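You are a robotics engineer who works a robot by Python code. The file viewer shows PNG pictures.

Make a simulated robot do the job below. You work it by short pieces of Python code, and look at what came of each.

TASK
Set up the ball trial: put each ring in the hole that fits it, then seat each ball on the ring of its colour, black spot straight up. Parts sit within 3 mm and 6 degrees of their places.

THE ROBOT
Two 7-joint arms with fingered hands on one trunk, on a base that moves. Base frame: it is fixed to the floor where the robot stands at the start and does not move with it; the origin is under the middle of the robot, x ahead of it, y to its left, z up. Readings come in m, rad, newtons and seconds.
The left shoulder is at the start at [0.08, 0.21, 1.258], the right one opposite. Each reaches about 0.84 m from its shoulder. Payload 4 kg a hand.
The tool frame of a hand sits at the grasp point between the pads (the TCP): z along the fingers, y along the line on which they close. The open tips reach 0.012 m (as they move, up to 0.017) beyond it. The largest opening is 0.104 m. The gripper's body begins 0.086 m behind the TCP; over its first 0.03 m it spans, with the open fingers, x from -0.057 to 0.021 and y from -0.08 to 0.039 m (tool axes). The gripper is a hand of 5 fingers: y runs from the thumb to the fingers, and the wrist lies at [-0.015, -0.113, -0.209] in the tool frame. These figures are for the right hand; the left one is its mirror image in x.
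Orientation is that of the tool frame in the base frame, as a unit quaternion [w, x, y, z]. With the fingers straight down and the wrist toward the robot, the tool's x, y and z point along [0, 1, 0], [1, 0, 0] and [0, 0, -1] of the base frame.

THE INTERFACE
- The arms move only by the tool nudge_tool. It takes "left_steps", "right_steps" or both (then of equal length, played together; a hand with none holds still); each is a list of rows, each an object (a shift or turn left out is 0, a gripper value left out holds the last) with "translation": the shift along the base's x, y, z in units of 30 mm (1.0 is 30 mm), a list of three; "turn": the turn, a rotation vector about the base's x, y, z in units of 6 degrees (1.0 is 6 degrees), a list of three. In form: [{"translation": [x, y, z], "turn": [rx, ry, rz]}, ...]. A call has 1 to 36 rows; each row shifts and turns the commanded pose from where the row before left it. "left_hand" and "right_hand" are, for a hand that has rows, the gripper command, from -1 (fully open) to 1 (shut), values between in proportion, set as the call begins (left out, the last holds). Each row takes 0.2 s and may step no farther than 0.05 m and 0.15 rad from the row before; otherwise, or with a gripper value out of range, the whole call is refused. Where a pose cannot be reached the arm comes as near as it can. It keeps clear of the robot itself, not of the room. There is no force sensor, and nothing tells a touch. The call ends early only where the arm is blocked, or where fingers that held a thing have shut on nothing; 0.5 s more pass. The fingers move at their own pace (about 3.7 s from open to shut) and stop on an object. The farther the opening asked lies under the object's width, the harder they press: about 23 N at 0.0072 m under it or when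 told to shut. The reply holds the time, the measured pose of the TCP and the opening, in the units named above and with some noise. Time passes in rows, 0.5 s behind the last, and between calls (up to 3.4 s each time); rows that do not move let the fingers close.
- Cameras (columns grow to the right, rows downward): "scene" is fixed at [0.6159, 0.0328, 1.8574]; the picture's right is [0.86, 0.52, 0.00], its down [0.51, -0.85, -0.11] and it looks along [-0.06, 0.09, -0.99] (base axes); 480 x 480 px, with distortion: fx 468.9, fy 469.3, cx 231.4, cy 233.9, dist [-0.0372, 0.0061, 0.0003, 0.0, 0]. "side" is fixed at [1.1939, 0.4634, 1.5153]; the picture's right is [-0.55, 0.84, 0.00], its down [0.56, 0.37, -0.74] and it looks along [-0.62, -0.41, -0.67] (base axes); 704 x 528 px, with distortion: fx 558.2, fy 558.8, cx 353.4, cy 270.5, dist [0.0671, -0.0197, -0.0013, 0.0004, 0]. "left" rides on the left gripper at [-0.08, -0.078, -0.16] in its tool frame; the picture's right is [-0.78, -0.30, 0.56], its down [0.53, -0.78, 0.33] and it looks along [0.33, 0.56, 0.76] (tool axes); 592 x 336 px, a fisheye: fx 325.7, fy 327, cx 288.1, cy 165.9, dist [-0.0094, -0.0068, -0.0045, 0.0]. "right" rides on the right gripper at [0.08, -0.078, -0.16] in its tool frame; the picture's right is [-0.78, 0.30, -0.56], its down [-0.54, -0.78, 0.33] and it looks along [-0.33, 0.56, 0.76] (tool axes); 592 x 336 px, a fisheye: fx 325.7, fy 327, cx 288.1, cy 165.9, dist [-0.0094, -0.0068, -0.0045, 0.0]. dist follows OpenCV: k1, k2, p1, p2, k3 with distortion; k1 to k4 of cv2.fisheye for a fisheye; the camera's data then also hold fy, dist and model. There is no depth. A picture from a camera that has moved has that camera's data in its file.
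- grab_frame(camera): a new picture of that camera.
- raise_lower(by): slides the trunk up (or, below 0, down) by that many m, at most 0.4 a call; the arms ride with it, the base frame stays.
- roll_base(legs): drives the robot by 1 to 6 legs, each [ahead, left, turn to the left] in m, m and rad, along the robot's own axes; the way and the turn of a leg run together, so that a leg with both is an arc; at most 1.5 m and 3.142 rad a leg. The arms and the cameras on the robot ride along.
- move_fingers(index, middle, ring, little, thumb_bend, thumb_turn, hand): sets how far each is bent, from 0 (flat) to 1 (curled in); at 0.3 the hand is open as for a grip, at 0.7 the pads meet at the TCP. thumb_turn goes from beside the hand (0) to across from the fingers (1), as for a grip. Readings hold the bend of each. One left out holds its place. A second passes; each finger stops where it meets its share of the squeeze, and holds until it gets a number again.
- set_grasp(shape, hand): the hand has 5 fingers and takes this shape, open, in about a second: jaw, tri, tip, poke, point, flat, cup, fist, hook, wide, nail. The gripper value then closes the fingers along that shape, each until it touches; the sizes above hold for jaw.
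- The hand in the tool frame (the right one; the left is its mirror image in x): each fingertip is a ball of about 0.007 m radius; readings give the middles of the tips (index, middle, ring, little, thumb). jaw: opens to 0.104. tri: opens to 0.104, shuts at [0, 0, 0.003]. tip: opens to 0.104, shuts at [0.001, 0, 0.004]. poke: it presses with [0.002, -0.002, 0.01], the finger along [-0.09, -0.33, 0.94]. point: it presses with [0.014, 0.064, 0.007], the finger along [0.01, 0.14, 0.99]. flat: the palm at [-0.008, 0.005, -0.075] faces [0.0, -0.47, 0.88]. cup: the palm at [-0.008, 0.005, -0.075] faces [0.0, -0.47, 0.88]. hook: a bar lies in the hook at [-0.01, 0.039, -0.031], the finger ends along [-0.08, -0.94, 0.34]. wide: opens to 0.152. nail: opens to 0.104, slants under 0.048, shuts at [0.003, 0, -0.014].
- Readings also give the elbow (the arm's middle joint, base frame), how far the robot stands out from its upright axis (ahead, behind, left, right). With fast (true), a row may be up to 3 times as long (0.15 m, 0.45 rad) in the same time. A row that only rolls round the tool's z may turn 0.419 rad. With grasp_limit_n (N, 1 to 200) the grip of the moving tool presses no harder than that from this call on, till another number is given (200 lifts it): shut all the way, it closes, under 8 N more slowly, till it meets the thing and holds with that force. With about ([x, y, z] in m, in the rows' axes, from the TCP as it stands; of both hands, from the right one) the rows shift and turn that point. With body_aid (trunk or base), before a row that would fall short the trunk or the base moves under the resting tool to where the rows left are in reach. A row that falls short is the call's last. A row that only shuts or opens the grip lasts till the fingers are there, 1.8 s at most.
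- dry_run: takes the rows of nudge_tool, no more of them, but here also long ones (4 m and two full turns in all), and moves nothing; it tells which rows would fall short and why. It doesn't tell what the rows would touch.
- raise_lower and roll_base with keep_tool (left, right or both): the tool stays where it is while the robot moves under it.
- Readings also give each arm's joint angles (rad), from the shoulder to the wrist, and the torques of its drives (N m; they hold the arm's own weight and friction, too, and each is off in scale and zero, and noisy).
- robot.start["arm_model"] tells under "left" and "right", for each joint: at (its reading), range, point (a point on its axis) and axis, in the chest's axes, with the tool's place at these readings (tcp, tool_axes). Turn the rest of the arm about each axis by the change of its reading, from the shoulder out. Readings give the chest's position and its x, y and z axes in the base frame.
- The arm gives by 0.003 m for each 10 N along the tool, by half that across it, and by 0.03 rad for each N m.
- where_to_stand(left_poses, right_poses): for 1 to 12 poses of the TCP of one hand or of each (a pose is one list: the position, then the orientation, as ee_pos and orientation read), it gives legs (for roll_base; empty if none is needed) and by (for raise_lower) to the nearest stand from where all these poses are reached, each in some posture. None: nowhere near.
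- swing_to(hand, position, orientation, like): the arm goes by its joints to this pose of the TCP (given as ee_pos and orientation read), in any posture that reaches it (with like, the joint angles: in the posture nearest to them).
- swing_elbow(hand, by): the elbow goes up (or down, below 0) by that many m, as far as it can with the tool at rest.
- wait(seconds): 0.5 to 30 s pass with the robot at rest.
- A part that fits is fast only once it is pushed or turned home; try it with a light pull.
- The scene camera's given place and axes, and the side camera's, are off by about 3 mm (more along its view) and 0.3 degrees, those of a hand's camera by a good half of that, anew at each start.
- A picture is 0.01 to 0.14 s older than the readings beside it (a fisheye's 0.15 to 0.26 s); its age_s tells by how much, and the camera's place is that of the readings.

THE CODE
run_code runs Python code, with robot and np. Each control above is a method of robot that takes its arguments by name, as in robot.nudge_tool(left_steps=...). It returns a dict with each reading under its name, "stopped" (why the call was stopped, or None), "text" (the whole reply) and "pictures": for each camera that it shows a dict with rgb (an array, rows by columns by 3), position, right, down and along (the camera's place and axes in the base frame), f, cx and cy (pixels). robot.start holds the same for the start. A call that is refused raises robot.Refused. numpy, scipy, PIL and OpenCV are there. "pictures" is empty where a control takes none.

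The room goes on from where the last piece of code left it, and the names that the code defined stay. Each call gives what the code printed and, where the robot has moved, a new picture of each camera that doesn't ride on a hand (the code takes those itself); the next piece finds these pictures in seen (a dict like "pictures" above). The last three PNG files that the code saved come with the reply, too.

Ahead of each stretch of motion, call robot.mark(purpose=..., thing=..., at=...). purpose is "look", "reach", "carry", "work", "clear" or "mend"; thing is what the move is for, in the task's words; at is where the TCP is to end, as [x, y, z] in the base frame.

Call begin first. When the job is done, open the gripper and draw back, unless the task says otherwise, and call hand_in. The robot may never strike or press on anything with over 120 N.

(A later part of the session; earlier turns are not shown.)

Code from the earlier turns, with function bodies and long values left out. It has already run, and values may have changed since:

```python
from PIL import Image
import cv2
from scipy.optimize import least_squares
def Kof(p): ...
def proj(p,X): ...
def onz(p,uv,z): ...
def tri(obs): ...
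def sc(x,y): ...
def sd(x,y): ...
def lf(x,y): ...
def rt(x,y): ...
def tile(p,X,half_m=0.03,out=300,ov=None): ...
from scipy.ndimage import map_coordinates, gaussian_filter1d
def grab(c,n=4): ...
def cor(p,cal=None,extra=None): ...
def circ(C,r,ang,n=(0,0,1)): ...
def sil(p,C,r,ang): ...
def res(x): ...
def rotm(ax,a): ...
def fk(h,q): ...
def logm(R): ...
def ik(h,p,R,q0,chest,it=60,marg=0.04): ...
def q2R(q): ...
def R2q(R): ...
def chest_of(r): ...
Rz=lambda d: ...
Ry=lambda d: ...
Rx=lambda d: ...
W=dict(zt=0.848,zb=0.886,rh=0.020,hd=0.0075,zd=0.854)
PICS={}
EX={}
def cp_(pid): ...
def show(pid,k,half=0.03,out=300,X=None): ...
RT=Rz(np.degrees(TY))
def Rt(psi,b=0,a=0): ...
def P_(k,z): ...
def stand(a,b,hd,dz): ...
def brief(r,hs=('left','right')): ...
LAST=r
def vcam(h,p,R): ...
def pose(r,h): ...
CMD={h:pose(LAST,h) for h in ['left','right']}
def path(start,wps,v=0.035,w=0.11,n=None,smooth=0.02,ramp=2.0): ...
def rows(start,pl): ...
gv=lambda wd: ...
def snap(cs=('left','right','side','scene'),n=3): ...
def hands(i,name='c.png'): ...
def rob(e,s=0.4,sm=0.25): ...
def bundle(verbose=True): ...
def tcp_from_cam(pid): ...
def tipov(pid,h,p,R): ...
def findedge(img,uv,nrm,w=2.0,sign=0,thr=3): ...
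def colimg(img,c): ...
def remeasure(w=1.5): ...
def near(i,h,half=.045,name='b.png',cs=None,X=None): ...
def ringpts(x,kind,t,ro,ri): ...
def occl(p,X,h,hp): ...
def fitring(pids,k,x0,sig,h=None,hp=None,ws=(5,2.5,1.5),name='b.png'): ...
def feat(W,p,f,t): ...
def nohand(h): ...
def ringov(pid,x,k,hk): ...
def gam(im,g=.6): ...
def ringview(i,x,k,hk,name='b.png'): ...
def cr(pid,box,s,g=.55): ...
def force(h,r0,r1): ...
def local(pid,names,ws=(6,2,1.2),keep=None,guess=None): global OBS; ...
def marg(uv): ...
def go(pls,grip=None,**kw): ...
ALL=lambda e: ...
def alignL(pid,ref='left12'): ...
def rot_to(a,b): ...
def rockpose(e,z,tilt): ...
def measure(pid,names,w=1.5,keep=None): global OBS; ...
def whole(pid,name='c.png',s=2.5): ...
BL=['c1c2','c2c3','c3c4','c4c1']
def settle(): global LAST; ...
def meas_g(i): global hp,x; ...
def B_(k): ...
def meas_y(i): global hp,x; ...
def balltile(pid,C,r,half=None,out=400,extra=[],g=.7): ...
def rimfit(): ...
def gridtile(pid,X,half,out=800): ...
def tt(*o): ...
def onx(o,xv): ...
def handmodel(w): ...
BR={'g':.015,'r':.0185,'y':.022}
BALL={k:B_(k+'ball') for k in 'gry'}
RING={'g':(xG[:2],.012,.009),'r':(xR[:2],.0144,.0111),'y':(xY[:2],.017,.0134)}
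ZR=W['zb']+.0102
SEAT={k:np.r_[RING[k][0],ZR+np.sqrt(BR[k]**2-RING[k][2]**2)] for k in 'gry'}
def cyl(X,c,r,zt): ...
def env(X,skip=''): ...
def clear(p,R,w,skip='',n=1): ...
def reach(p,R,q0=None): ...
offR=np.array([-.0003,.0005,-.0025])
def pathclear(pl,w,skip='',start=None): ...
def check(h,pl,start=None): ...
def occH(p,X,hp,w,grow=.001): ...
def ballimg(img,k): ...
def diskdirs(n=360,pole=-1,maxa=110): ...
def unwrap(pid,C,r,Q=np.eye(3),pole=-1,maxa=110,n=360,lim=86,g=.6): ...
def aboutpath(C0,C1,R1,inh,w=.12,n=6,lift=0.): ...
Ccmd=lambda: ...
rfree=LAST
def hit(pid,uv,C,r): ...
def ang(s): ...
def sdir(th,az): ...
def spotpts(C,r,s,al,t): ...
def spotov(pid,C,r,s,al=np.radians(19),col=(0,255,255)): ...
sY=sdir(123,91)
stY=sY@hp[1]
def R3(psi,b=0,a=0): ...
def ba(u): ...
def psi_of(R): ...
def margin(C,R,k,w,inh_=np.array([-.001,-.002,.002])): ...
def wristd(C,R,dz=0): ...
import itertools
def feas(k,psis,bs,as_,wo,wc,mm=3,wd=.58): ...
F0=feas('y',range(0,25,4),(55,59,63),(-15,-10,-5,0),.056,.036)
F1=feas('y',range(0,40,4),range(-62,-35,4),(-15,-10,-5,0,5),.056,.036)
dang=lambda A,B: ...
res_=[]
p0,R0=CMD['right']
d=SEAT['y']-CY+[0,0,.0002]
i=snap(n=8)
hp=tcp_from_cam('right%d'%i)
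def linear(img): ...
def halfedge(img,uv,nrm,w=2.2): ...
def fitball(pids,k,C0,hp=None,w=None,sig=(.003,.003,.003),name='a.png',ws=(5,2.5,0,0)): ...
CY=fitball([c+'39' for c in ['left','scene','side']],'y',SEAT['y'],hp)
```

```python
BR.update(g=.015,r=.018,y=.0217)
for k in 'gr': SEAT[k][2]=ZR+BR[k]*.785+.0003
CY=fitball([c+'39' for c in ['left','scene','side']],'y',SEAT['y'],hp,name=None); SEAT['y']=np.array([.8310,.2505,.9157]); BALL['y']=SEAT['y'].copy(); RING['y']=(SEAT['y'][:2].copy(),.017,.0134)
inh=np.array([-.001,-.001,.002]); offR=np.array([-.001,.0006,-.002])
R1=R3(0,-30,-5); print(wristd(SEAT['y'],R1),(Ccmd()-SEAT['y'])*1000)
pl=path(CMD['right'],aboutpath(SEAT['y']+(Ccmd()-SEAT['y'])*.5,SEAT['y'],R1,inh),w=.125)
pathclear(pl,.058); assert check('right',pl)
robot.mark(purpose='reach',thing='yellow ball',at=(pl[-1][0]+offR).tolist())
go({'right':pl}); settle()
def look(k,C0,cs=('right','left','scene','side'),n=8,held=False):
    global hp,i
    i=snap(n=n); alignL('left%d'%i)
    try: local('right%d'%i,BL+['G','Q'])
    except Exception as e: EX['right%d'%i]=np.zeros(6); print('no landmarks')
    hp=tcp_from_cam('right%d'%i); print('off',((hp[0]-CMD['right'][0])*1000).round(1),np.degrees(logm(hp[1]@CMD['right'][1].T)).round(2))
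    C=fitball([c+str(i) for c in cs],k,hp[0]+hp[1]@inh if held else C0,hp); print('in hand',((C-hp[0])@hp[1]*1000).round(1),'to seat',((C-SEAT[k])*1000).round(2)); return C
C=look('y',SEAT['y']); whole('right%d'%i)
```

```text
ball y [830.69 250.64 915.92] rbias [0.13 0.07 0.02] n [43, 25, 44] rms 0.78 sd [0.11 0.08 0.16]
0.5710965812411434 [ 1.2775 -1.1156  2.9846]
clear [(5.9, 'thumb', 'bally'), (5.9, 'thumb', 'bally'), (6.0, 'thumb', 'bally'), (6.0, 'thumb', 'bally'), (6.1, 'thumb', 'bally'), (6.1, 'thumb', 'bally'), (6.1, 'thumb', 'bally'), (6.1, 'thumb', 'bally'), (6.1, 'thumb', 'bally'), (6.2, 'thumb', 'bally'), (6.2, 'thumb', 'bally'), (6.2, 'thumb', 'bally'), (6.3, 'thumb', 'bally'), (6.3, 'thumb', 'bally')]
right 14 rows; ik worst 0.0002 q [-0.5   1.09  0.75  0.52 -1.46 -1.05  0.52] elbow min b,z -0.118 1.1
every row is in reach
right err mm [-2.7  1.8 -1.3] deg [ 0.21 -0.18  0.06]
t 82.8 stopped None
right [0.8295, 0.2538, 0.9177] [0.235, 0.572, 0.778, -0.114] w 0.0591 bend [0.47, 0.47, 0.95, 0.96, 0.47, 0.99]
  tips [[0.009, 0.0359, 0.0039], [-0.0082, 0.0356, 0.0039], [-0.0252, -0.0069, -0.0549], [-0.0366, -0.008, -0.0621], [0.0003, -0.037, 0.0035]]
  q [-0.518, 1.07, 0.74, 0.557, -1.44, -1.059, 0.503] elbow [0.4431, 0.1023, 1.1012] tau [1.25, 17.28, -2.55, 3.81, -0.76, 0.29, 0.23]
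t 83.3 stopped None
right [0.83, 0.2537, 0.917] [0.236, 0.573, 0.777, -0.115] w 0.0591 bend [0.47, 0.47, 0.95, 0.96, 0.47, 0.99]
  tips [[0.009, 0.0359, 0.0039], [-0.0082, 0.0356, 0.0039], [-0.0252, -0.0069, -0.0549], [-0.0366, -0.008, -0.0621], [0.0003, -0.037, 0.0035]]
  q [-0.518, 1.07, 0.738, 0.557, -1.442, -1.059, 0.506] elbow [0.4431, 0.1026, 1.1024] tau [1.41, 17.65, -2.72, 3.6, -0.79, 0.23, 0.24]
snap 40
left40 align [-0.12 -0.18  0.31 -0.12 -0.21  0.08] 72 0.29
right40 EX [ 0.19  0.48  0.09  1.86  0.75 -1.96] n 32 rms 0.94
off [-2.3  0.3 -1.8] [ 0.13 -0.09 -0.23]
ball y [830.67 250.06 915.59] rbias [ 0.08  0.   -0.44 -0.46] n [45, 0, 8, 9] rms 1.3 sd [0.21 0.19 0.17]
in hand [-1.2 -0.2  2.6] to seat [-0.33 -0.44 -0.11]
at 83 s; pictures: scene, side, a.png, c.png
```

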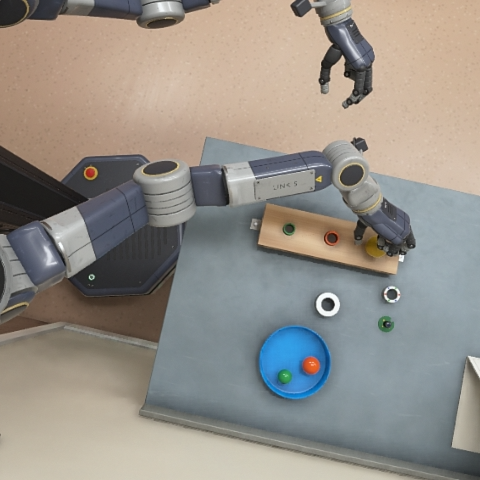

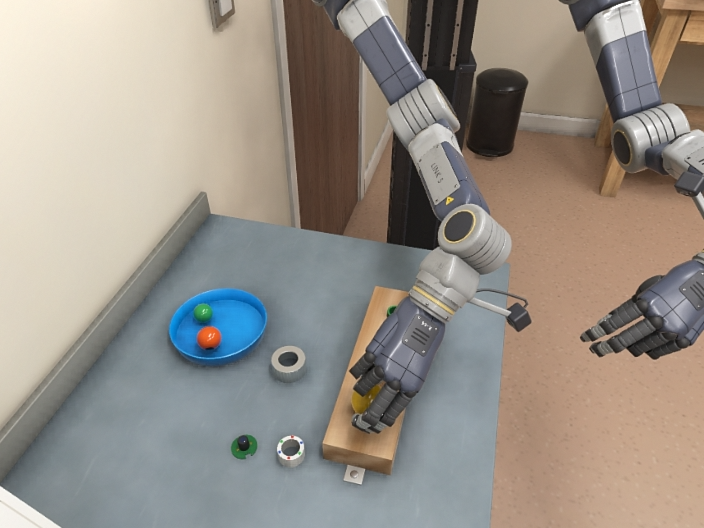

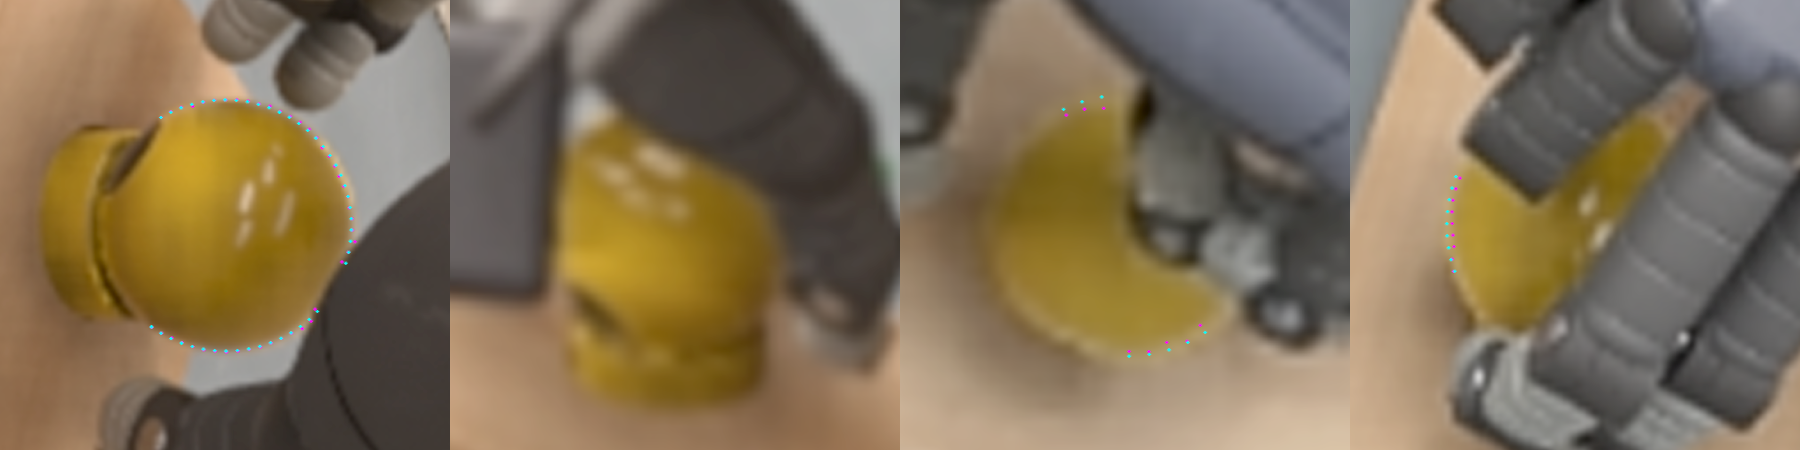

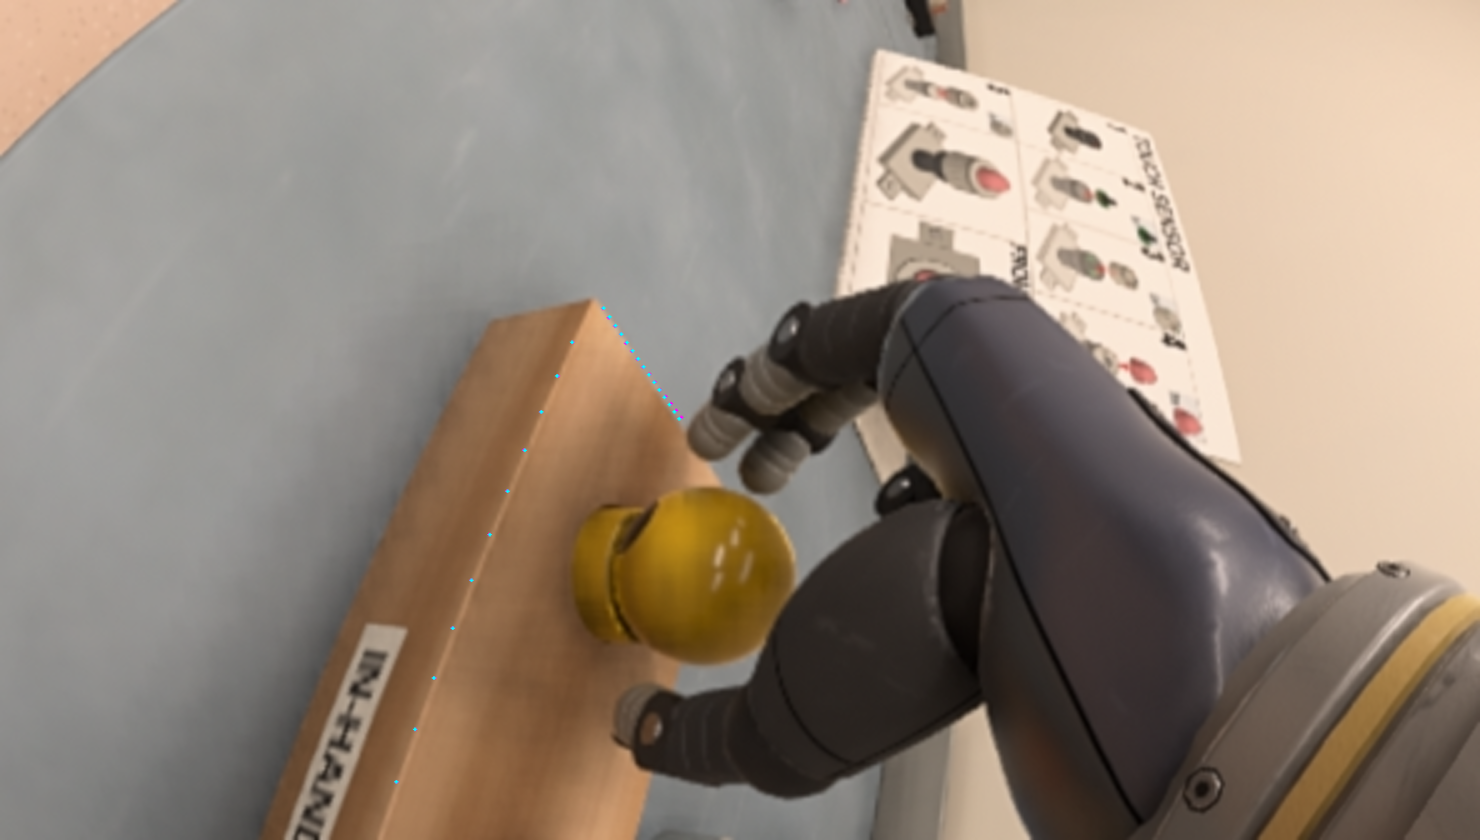

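```python
go({'right':[CMD['right']]},{'right':1},grasp_limit_n=8)
C=look('y',SEAT['y'],cs=('right','scene','side')); inh=(C-hp[0])@hp[1]; stY=sY@hp[1]
Rp=R3(18,50,-5); print(ang(Rp@stY@RT),wristd(SEAT['y'],Rp),margin(SEAT['y'],Rp,'y',.056))
up=(CMD['right'][0]+[0,0,.006],CMD['right'][1],.006)
pl=path(CMD['right'],[up]+aboutpath(Ccmd()+[0,0,.006],SEAT['y']+[0,0,.004],Rp,inh,lift=.003),w=.125)
pathclear(pl,.036,'y'); assert check('right',pl) and LAST['right_gripper_width']>.03
robot.mark(purpose='work',thing='yellow ball',at=(pl[-1][0]+offR).tolist())
go({'right':pl}); settle(); rfree=LAST; C=look('y',None,held=True)
```

```text
right err mm [-1.7  2.2 -1.8] deg [ 0.07 -0.25 -0.1 ]
t 85.4 stopped None
right [0.8305, 0.2542, 0.9172] [0.236, 0.573, 0.777, -0.115] w 0.0365 bend [0.56, 0.55, 1.0, 1.0, 0.55, 1.0]
  tips [[0.0087, 0.0242, 0.0041], [-0.0077, 0.0261, 0.0037], [-0.0252, -0.0076, -0.0628], [-0.0355, -0.0065, -0.069], [0.0007, -0.0282, 0.0026]]
  q [-0.517, 1.072, 0.737, 0.552, -1.442, -1.059, 0.508] elbow [0.4427, 0.1042, 1.1057] tau [1.39, 17.59, -2.9, 3.39, -0.77, 0.13, 0.29]
snap 41
left41 align [-0.13 -0.18  0.19 -0.12 -0.06  0.05] 71 0.26
right41 EX [ 0.28  0.33  0.09  1.01  0.08 -0.95] n 31 rms 0.94
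off [-1.5  0.8 -1.8] [ 0.13 -0.08 -0.11]
ball y [830.42 250.31 915.97] rbias [-0.03 -0.22 -0.17] n [26, 9, 9] rms 1.19 sd [0.22 0.17 0.16]
in hand [-1.3 -1.2  2. ] to seat [-0.58 -0.19  0.27]
(45.3, 96.4) 0.5713319411313785 14.252453968882111
clear [(8.2, 'thumb', 'ringy'), (10.0, 'thumb', 'ringy'), (12.7, 'thumb', 'ringy'), (14.5, 'thumb', 'ringy'), (15.4, 'thumb', 'ringy'), (16.2, 'thumb', 'ringy'), (16.7, 'thumb', 'ringy'), (17.0, 'thumb', 'ringy'), (16.5, 'middle', 'ringy'), (15.5, 'middle', 'ringy'), (14.5, 'middle', 'ringy'), (13.5, 'middle', 'ringy'), (12.7, 'middle', 'ringy'), (12.1, 'middle', 'ringy'), (11.9, 'middle', 'ringy')]
right 15 rows; ik worst 0.0002 q [-0.04  1.12  1.44  0.54 -0.06 -1.23 -0.73] elbow min b,z -0.136 1.1
every row is in reach
right err mm [-2.7  0.2 -2.7] deg [ 0.05 -0.06 -0.22]
t 89.0 stopped None
right [0.8305, 0.2501, 0.9214] [-0.359, 0.391, 0.817, 0.226] w 0.0362 bend [0.57, 0.56, 1.0, 1.0, 0.56, 1.0]
  tips [[0.0087, 0.0242, 0.0041], [-0.0077, 0.0261, 0.0037], [-0.0246, -0.0049, -0.0649], [-0.0367, -0.0061, -0.0701], [-0.0012, -0.0277, 0.0034]]
  q [-0.061, 1.112, 1.445, 0.572, -0.047, -1.239, -0.737] elbow [0.5423, 0.044, 1.1245] tau [1.05, 17.76, -1.96, 0.92, 1.02, -0.34, 0.22]
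t 89.5 stopped None
right [0.8306, 0.25, 0.9212] [-0.358, 0.391, 0.817, 0.225] w 0.0362 bend [0.57, 0.56, 1.0, 1.0, 0.56, 1.0]
  tips [[0.0087, 0.0242, 0.0041], [-0.0077, 0.0261, 0.0037], [-0.0246, -0.0049, -0.0649], [-0.0367, -0.0061, -0.0701], [-0.0012, -0.0277, 0.0034]]
  q [-0.061, 1.11, 1.445, 0.572, -0.047, -1.239, -0.737] elbow [0.5423, 0.044, 1.1245] tau [1.65, 18.36, -2.2, 0.81, 1.09, -0.44, 0.23]
snap 42
left42 align [ 0.23 -0.55  0.54  0.21 -0.    0.1 ] 88 0.33
right42 EX [-0.   -0.    0.   -0.03  0.03  0.06] n 14 rms 0.21
off [-1.7  1.  -2.3] [ 0.01  0.02 -0.15]
ball y [830.66 251.67 917.14] rbias [ 0.36  0.02 -0.28  0.  ] n [41, 28, 18, 36] rms 1.16 sd [0.05 0.07 0.11]
in hand [-2.8 -0.6  3.8] to seat [-0.34  1.17  1.44]
at 90 s; pictures: scene, side, a.png
```

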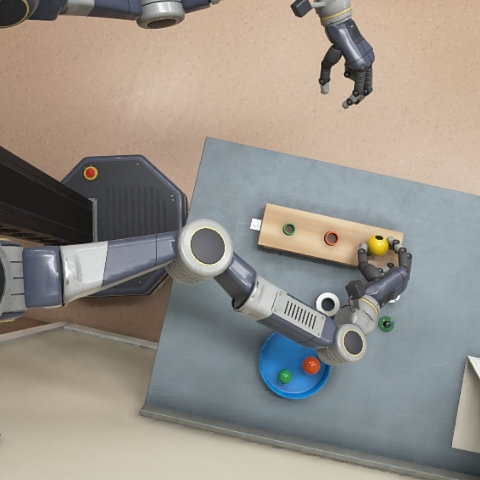

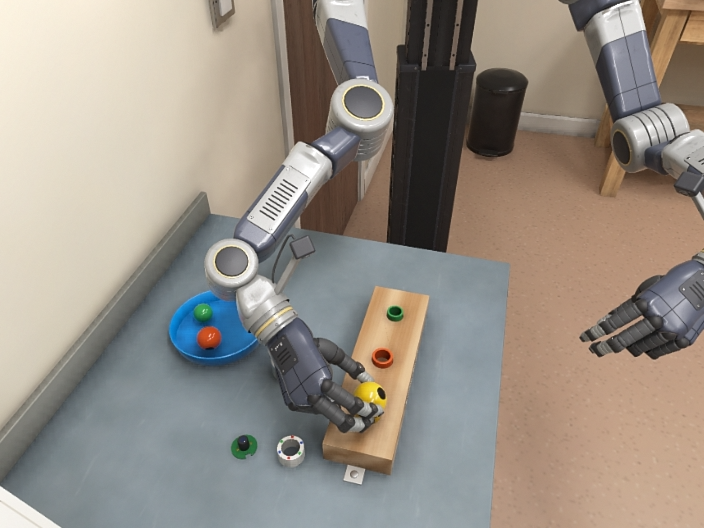

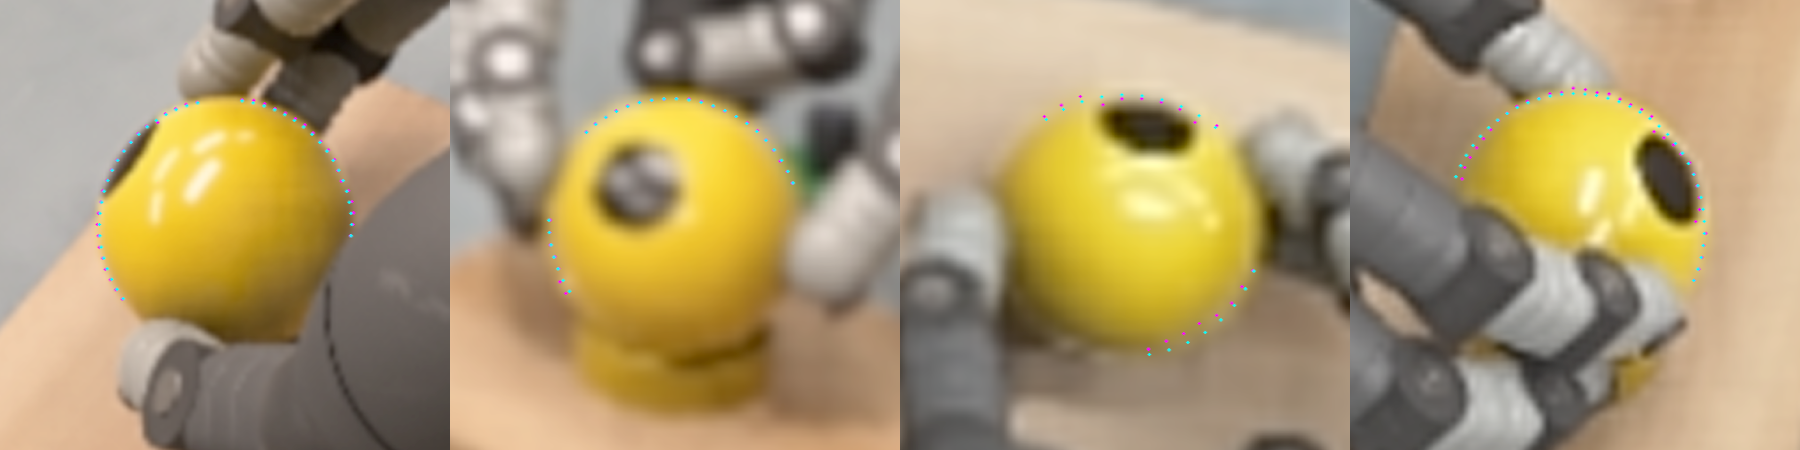

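```python
def satimg(img,k):
    R,G,B=[img[...,j] for j in range(3)]
    return {'r':R-.5*G-.5*B,'g':G-.5*R-.5*B,'y':.5*(R+G)-B}[k]
import io,contextlib
def fitspot(pids,k,C,s0,hp=None,name='b.png',al0=20.):
    r=BR[k]; out=[];ts_=[];EE=[]
    for pid in pids:
        with contextlib.redirect_stdout(io.StringIO()): Cp=fitball([pid],k,C,hp,sig=(.0003,)*3 if pid[:2]!='ri' else (.0006,)*3,name=None,ws=(0,0))
        p=cp_(pid); d=np.linalg.norm(p['position']-Cp); rp=r/d*p['f']; img=satimg(PICS[pid]['rgbf'].astype(np.float32),k); v=(p['position']-Cp)/d; w=LAST['right_gripper_width']
        # coarse search
        t=np.linspace(0,2*np.pi,24,endpoint=False); best=(-1e9,None); a_=np.cross(s0,[.3,.5,.1]); a_/=np.linalg.norm(a_); b_=np.cross(s0,a_)
        for u_,w_ in itertools.product(np.arange(-.36,.37,.06),repeat=2):
            s=s0+u_*a_+w_*b_; s/=np.linalg.norm(s); Xi=spotpts(Cp,r,s,np.radians(11),t); Xo=spotpts(Cp,r,s,np.radians(29),t); vis=(Xo-Cp)@v/r>.3
            if vis.sum()<6: continue
            f=lambda X: map_coordinates(img,proj(p,X)[:,::-1].T,order=1); sc_=((f(Xo)-f(Xi))*vis).sum()
            if sc_>best[0]: best=(sc_,s)
        s=best[1]; E=None
        if s is not None:
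            x=np.array([0,0,al0]); a_=np.cross(s,[.3,.5,.1]); a_/=np.linalg.norm(a_); b_=np.cross(s,a_); sb=s.copy(); S_=lambda x:(sb+x[0]*a_+x[1]*b_)/np.linalg.norm(sb+x[0]*a_+x[1]*b_)
            for it in range(3):
                t=np.linspace(0,2*np.pi,28,endpoint=False); X=spotpts(Cp,r,S_(x),np.radians(x[2]),t); uv=proj(p,X); tg=proj(p,spotpts(Cp,r,S_(x),np.radians(x[2]),t+1e-3))-uv; tg/=np.linalg.norm(tg,axis=1,keepdims=True); nr=np.c_[tg[:,1],-tg[:,0]]
                e,ok=findedge(img,uv,nr,max(1.5,rp*.08),-1,3); cs_=(X-Cp)@v/r; ok&=(cs_>0)&(rp*(1-np.sqrt(1-np.minimum(cs_,1)**2))>1.0)&~occH(p,X,hp,w,.0005)
                if ok.sum()<6: E=None; break
                E=(p,Cp,t[ok],e[ok],nr[ok])
                o=least_squares(lambda x: np.r_[((proj(p,spotpts(Cp,r,S_(x),np.radians(x[2]),E[2]))-E[3])*E[4]).sum(1)/.3,(x[2]-al0)/(12/rp)],x,loss='soft_l1',x_scale=[.02,.02,1]); x=o.x
        if E is None: print(pid,'spot not seen'); ts_.append(gam(tile(p,Cp,r*1.4,450),.8)); continue
        s=S_(x); print(pid,'spot',ang(s),'xy deg',np.degrees(s[:2]).round(1),'half',round(x[2],1),'n',len(E[2]),'view',round(np.degrees(np.arccos(s@v))),'dC',((Cp-C)*1000).round(1))
        Pm=np.eye(3)-np.outer(v,v); out.append((s,Pm*(len(E[2])/28)**2/((.25/rp)**2+.006**2)))
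        ts_.append(gam(tile(p,Cp,r*1.4,450,[(proj(p,sil(p,Cp,r,np.linspace(0,6.283,36))),(255,255,255)),(E[3],(255,0,255))]+spotov(pid,Cp,r,np.array([0,0,1.]),np.radians(al0),(0,255,255))),.8))
    Image.fromarray(np.hstack(ts_)).save(name)
    if not out: return None
    m=np.mean([s for s,_ in out],0); s=np.linalg.solve(sum(M for _,M in out)+np.eye(3)*20,sum(M@s for s,M in out)+20*m); print('norm',np.linalg.norm(s).round(3)); s/=np.linalg.norm(s)
    print('SPOT',ang(s),'xy deg',np.degrees(s[:2]).round(1),'table az',ang(s@RT)[1]); return s
A4=lambda: [c+str(i) for c in ('right','left','scene','side')]
s_held=fitspot(A4(),'y',C,hp[1]@stY,hp,name='c.png')
p0,R0=CMD['right']; d=SEAT['y']-C+[0,0,.0001]
robot.mark(purpose='carry',thing='yellow ball',at=(p0+d+offR).tolist())
go({'right':[(p0+d,R0)]}); print(force('right',rfree,LAST))
go({'right':[CMD['right']]},{'right':gv(.058)})
C=look('y',SEAT['y']); sY=fitspot(A4(),'y',C,s_held,hp)
```

```text
right42 spot (47.1, 121.0) xy deg [-21.6  36. ] half 20.4 n 14 view 75 dC [-0.  -0.2  0.2]
left42 spot (47.2, 122.5) xy deg [-22.6  35.5] half 20.1 n 28 view 25 dC [0.  0.1 0. ]
scene42 spot (42.6, 121.6) xy deg [-20.3  33. ] half 17.0 n 23 view 49 dC [-0.4  0.2 -0. ]
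side42 spot (45.6, 117.4) xy deg [-18.8  36.3] half 19.7 n 22 view 54 dC [-0.6  0.   0.2]
norm 0.979
SPOT (47.0, 120.8) xy deg [-21.4  36. ] table az 102.1
right err mm [-1.9  0.8 -3.2] deg [-0.09 -0.11 -0.2 ]
t 90.6 stopped None
right [0.8317, 0.2495, 0.9196] [-0.358, 0.391, 0.817, 0.225] w 0.0364 bend [0.57, 0.56, 1.0, 1.0, 0.55, 1.0]
  tips [[0.0087, 0.0242, 0.0041], [-0.0077, 0.0261, 0.0037], [-0.0246, -0.0049, -0.0649], [-0.0367, -0.0061, -0.0701], [-0.0012, -0.0277, 0.0034]]
  q [-0.059, 1.108, 1.445, 0.571, -0.044, -1.237, -0.738] elbow [0.542, 0.0428, 1.1201] tau [0.52, 15.99, -1.72, 0.18, 0.62, -0.54, 0.15]
[ 1.0526 -1.4626  3.1938]
right err mm [-3.2  1.4 -3.7] deg [-0.09 -0.11 -0.2 ]
t 92.1 stopped None
right [0.8304, 0.2501, 0.9191] [-0.358, 0.391, 0.817, 0.225] w 0.0586 bend [0.47, 0.48, 0.96, 0.98, 0.48, 1.0]
  tips [[0.0081, 0.0359, 0.0042], [-0.0093, 0.0362, 0.0038], [-0.0245, -0.0055, -0.0571], [-0.0362, -0.0081, -0.0648], [0.0006, -0.0374, 0.0029]]
  q [-0.061, 1.107, 1.445, 0.571, -0.044, -1.237, -0.74] elbow [0.5413, 0.0428, 1.1226] tau [1.61, 18.1, -1.81, 0.43, 0.94, -0.4, 0.17]
snap 43
left43 align [ 0.25 -0.51  0.36 -0.02  0.2  -0.09] 86 0.35
right43 EX [-1.03 -0.75  0.02 -1.02  1.24 -0.02] n 14 rms 0.53
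off [-2.2  1.5 -2.9] [-0.01  0.04 -0.12]
ball y [831.91 250.5  916.36] rbias [ 0.4  -0.2  -0.36  0.23] n [48, 43, 25, 36] rms 1.44 sd [0.05 0.07 0.12]
in hand [-2.8  0.3  2.1] to seat [0.91 0.   0.66]
right43 spot (46.8, 120.8) xy deg [-21.4  35.9] half 20.6 n 14 view 75 dC [ 0.1 -0.1  0.3]
left43 spot (46.8, 120.5) xy deg [-21.2  36. ] half 20.5 n 28 view 26 dC [-0.7 -0.2 -0.6]
scene43 spot (42.1, 123.2) xy deg [-21.1  32.1] half 17.2 n 24 view 49 dC [-0.7  0.3 -0. ]
side43 spot (46.8, 120.1) xy deg [-21.   36.1] half 20.1 n 20 view 56 dC [-0.6  0.1  0.1]
norm 0.991
SPOT (46.6, 120.6) xy deg [-21.2  35.8] table az 101.9
at 92 s; pictures: scene, side, c.png, a.png, b.png
```

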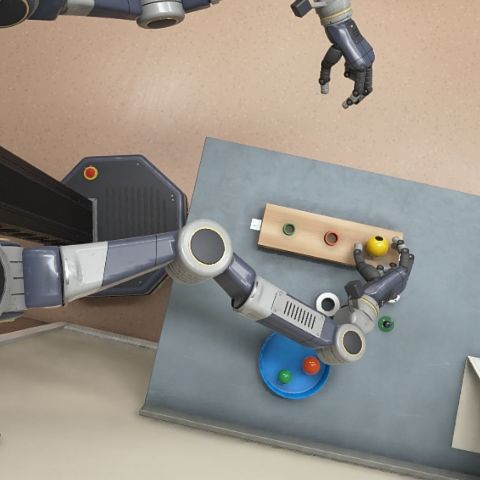

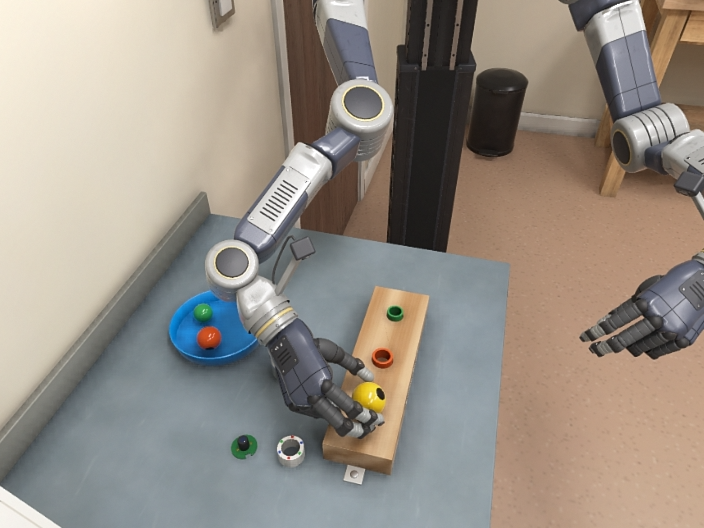

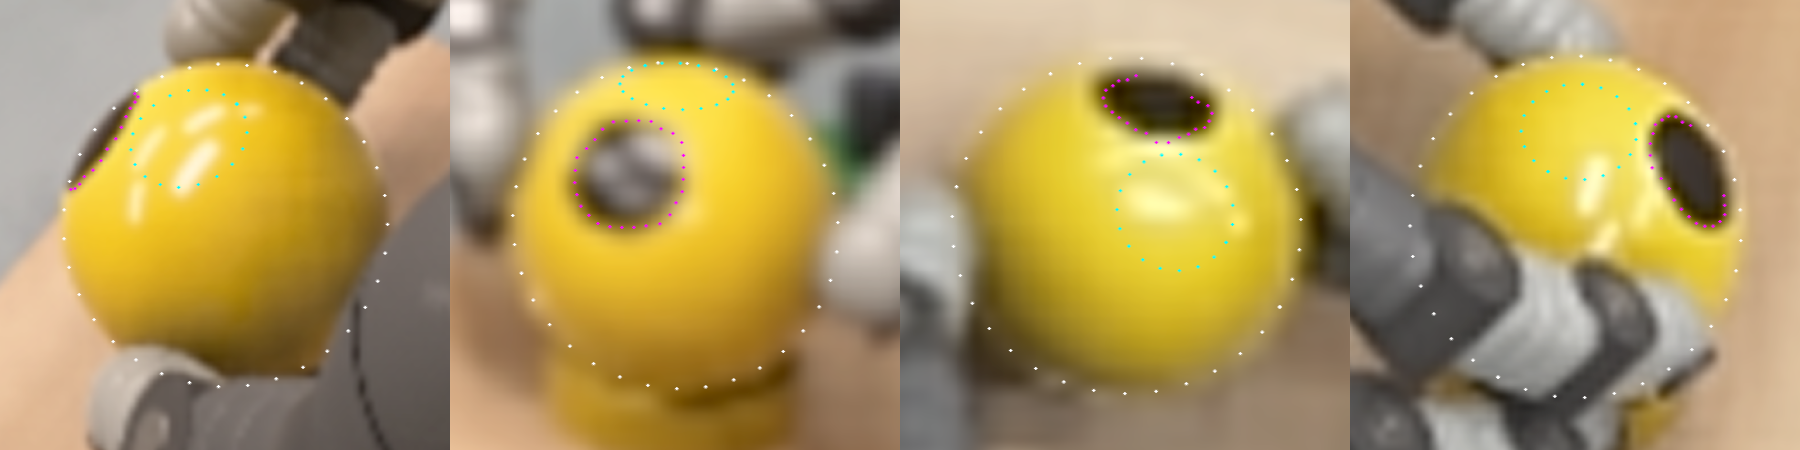

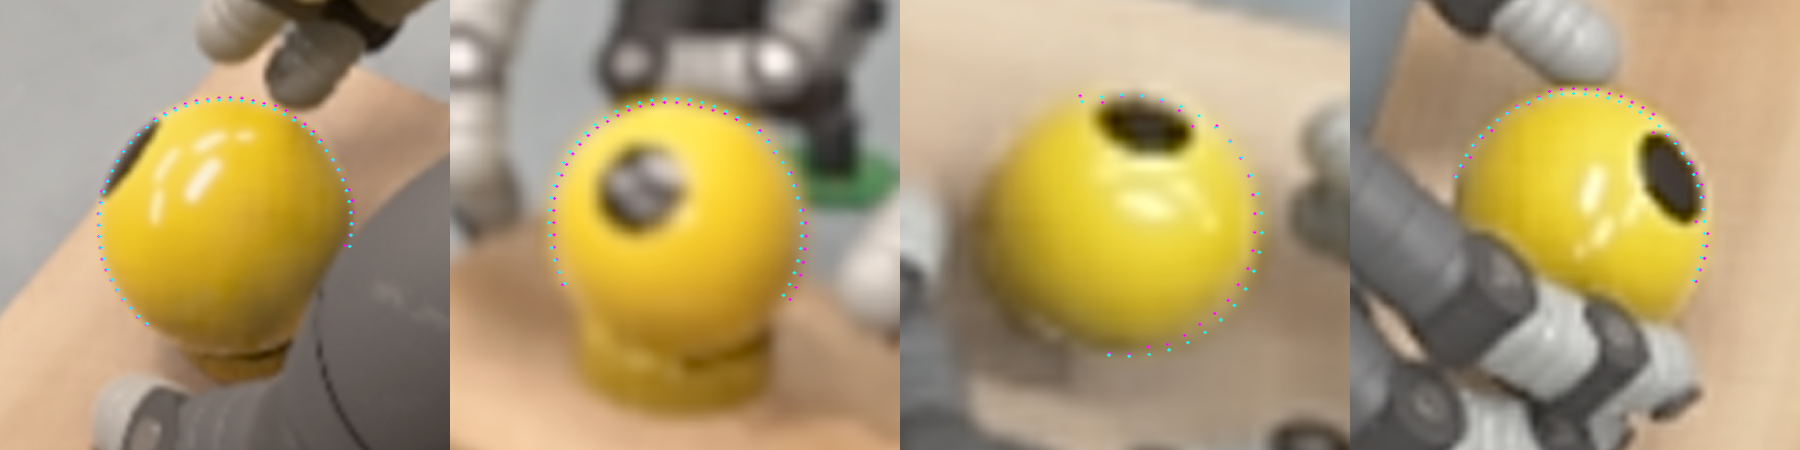

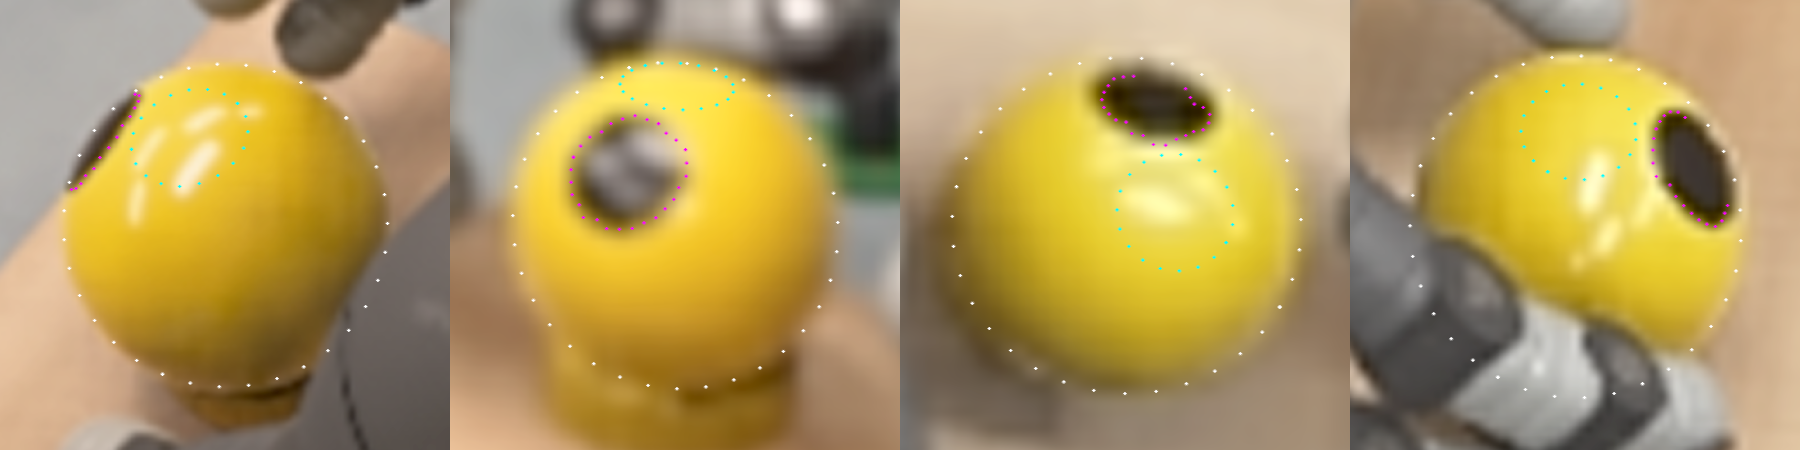

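```python
C3=('left','scene','side')
C=fitball([c+str(i) for c in C3],'y',SEAT['y'],hp,name=None); SEAT['y']=(SEAT['y']+C)/2; BALL['y']=SEAT['y'].copy(); print(SEAT['y'])
inh=np.array([-.0012,-.0008,.002]); offR=np.array([-.0015,.0008,-.0025])
R1=R3(12,-2,-2)
pl=path(CMD['right'],aboutpath(SEAT['y']+(Ccmd()-SEAT['y'])*.5,SEAT['y'],R1,inh),w=.125)
pathclear(pl,.058); assert check('right',pl)
robot.mark(purpose='reach',thing='yellow ball',at=(pl[-1][0]+offR).tolist())
go({'right':pl})
go({'right':[CMD['right']]},{'right':1},grasp_limit_n=8)
C=look('y',SEAT['y']); inh=(C-hp[0])@hp[1]; sY=fitspot(A4()[:2],'y',C,sY,hp,name='c.png'); stY=sY@hp[1]
Rp=rot_to(sY,[0,0,1])@CMD['right'][1]; print(ba(stY),psi_of(Rp),wristd(SEAT['y'],Rp),margin(SEAT['y'],Rp,'y',.056))
up=(CMD['right'][0]+[0,0,.005],CMD['right'][1],.006)
pl=path(CMD['right'],[up]+aboutpath(Ccmd()+[0,0,.005],SEAT['y']+[0,-.0005,.0045],Rp,inh,lift=.002),w=.125)
pathclear(pl,.036,'y'); assert check('right',pl) and LAST['right_gripper_width']>.03 and 35<ba(stY)[0]<55
robot.mark(purpose='work',thing='yellow ball',at=(pl[-1][0]+offR).tolist())
go({'right':pl}); settle(); rfree=LAST; C=look('y',None,cs=C3,held=True); s_held=fitspot(A4(),'y',C,np.array([0,0,1.]),hp)
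```

```text
ball y [830.72 250.58 916.03] rbias [ 0.08 -0.19 -0.09] n [43, 25, 37] rms 1.01 sd [0.13 0.09 0.16]
[0.8309 0.2505 0.9159]
clear [(6.6, 'thumb', 'bally'), (6.6, 'thumb', 'bally'), (6.6, 'thumb', 'bally'), (6.5, 'thumb', 'bally'), (6.5, 'thumb', 'bally'), (6.5, 'thumb', 'bally'), (6.5, 'thumb', 'bally'), (6.5, 'thumb', 'bally'), (6.5, 'thumb', 'bally'), (6.5, 'thumb', 'bally')]
right 10 rows; ik worst 0.0001 q [-0.51  1.06  1.08  0.92 -0.74 -0.94 -0.28] elbow min b,z -0.132 1.103
every row is in reach
right err mm [-1.4  1.8 -2.4] deg [ 0.14 -0.1  -0.15]
t 95.1 stopped None
right [0.8309, 0.253, 0.9179] [0.024, 0.496, 0.868, 0.008] w 0.0586 bend [0.47, 0.48, 0.95, 0.96, 0.48, 1.0]
  tips [[0.0081, 0.0359, 0.0042], [-0.0093, 0.0362, 0.0038], [-0.0255, -0.0071, -0.0553], [-0.0368, -0.0085, -0.0623], [0.0006, -0.0374, 0.0029]]
  q [-0.534, 1.059, 1.11, 0.946, -0.747, -0.927, -0.288] elbow [0.4382, 0.1072, 1.1054] tau [1.61, 17.23, -4.07, 2.32, 0.08, 0.64, 0.21]
right err mm [-1.2  1.7 -2.7] deg [-0.01  0.11 -0.06]
t 96.8 stopped None
right [0.8311, 0.2529, 0.9176] [0.023, 0.495, 0.868, 0.006] w 0.0385 bend [0.58, 0.56, 0.98, 0.99, 0.53, 1.0]
  tips [[0.0082, 0.0226, 0.0037], [-0.0085, 0.0246, 0.0033], [-0.0254, -0.0071, -0.0589], [-0.036, -0.0075, -0.0652], [0.0004, -0.029, 0.0033]]
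  q [-0.532, 1.059, 1.11, 0.944, -0.747, -0.927, -0.29] elbow [0.4382, 0.1072, 1.1054] tau [1.78, 17.23, -4.22, 2.24, 0.07, 0.68, 0.24]
snap 44
left44 align [-0.04 -0.36  0.14 -0.08  0.1  -0.2 ] 73 0.25
right44 EX [-1.44  0.02 -0.07  0.36  0.82 -0.4 ] n 26 rms 0.45
off [-1.3  1.4 -3.8] [ 0.09 -0.02 -0.13]
ball y [830.8  249.71 916.09] rbias [0.04 0.07 0.   0.02] n [29, 26, 0, 2] rms 1.22 sd [0.22 0.1  0.27]
in hand [-2.4 -1.7  0.5] to seat [-0.06 -0.83  0.22]
right44 spot (44.6, 121.1) xy deg [-20.8  34.4] half 21.7 n 28 view 28 dC [-0.1 -0.   0.1]
left44 spot (43.8, 121.7) xy deg [-20.9  33.7] half 20.5 n 28 view 27 dC [-0.1 -0.  -0.1]
norm 1.025
SPOT (44.2, 122.1) xy deg [-21.2  33.8] table az 103.4
(42.26503584412259, -0.3927190601105626) 11.007749206747071 0.543994054015753 13.80167426525631
clear [(10.1, 'thumb', 'ringy'), (11.8, 'thumb', 'ringy'), (14.0, 'thumb', 'ringy'), (15.4, 'thumb', 'ringy'), (14.6, 'middle', 'ringy'), (13.5, 'middle', 'ringy'), (12.1, 'middle', 'ringy'), (11.0, 'middle', 'ringy'), (10.6, 'middle', 'ringy')]
right 9 rows; ik worst 0.0002 q [-0.22  1.13  1.43  0.77 -0.18 -1.16 -0.58] elbow min b,z -0.092 1.107
every row is in reach
right err mm [-0.8  1.4 -4. ] deg [ 0.02 -0.22 -0.01]
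t 99.0 stopped None
right [0.8323, 0.2527, 0.9209] [-0.308, 0.467, 0.808, 0.185] w 0.037 bend [0.58, 0.57, 1.0, 1.0, 0.55, 1.0]
  tips [[0.0079, 0.023, 0.0035], [-0.0085, 0.0246, 0.0033], [-0.0243, -0.0051, -0.0652], [-0.0366, -0.0061, -0.0695], [0.0004, -0.029, 0.0033]]
  q [-0.237, 1.114, 1.426, 0.798, -0.161, -1.169, -0.581] elbow [0.5095, 0.0782, 1.1245] tau [0.9, 17.46, -3.25, 1.28, 1.01, -0.17, 0.21]
t 99.5 stopped None
right [0.8323, 0.2527, 0.9208] [-0.307, 0.467, 0.808, 0.184] w 0.037 bend [0.58, 0.57, 1.0, 1.0, 0.55, 1.0]
  tips [[0.0079, 0.023, 0.0035], [-0.0085, 0.0246, 0.0033], [-0.0243, -0.0051, -0.0652], [-0.0366, -0.0061, -0.0695], [0.0004, -0.029, 0.0033]]
  q [-0.239, 1.114, 1.424, 0.798, -0.161, -1.168, -0.579] elbow [0.5064, 0.0791, 1.1247] tau [1.56, 17.79, -3.19, 1.2, 1.0, -0.14, 0.2]
snap 45
left45 align [ 0.14 -0.4   0.55  0.   -0.17  0.27] 83 0.28
right45 EX [-1.07 -0.51 -0.02 -0.58  0.94 -0.48] n 14 rms 0.41
off [-1.6  2.3 -3.2] [-0.02 -0.08  0.04]
ball y [829.63 251.57 919.22] rbias [ 0.02 -0.05 -0.24] n [24, 20, 37] rms 0.82 sd [0.14 0.1  0.21]
in hand [-2.2 -2.7  1.2] to seat [-1.23  1.03  3.35]
right45 spot (1.2, -37.8) xy deg [ 0.9 -0.7] half 21.7 n 28 view 27 dC [ 0.8 -0.1  0.1]
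left45 spot (1.0, -145.2) xy deg [-0.8 -0.6] half 18.8 n 15 view 63 dC [ 0.  0. -0.]
scene45 spot (2.6, -54.6) xy deg [ 1.5 -2.1] half 20.5 n 28 view 18 dC [-0.1  0.3  0. ]
side45 spot (2.8, 13.8) xy deg [2.7 0.7] half 20.9 n 27 view 33 dC [ 0.1 -0.1 -0. ]
norm 0.974
SPOT (1.4, -11.8) xy deg [ 1.4 -0.3] table az -30.5
at 100 s; pictures: scene, side, c.png, a.png, b.png
```

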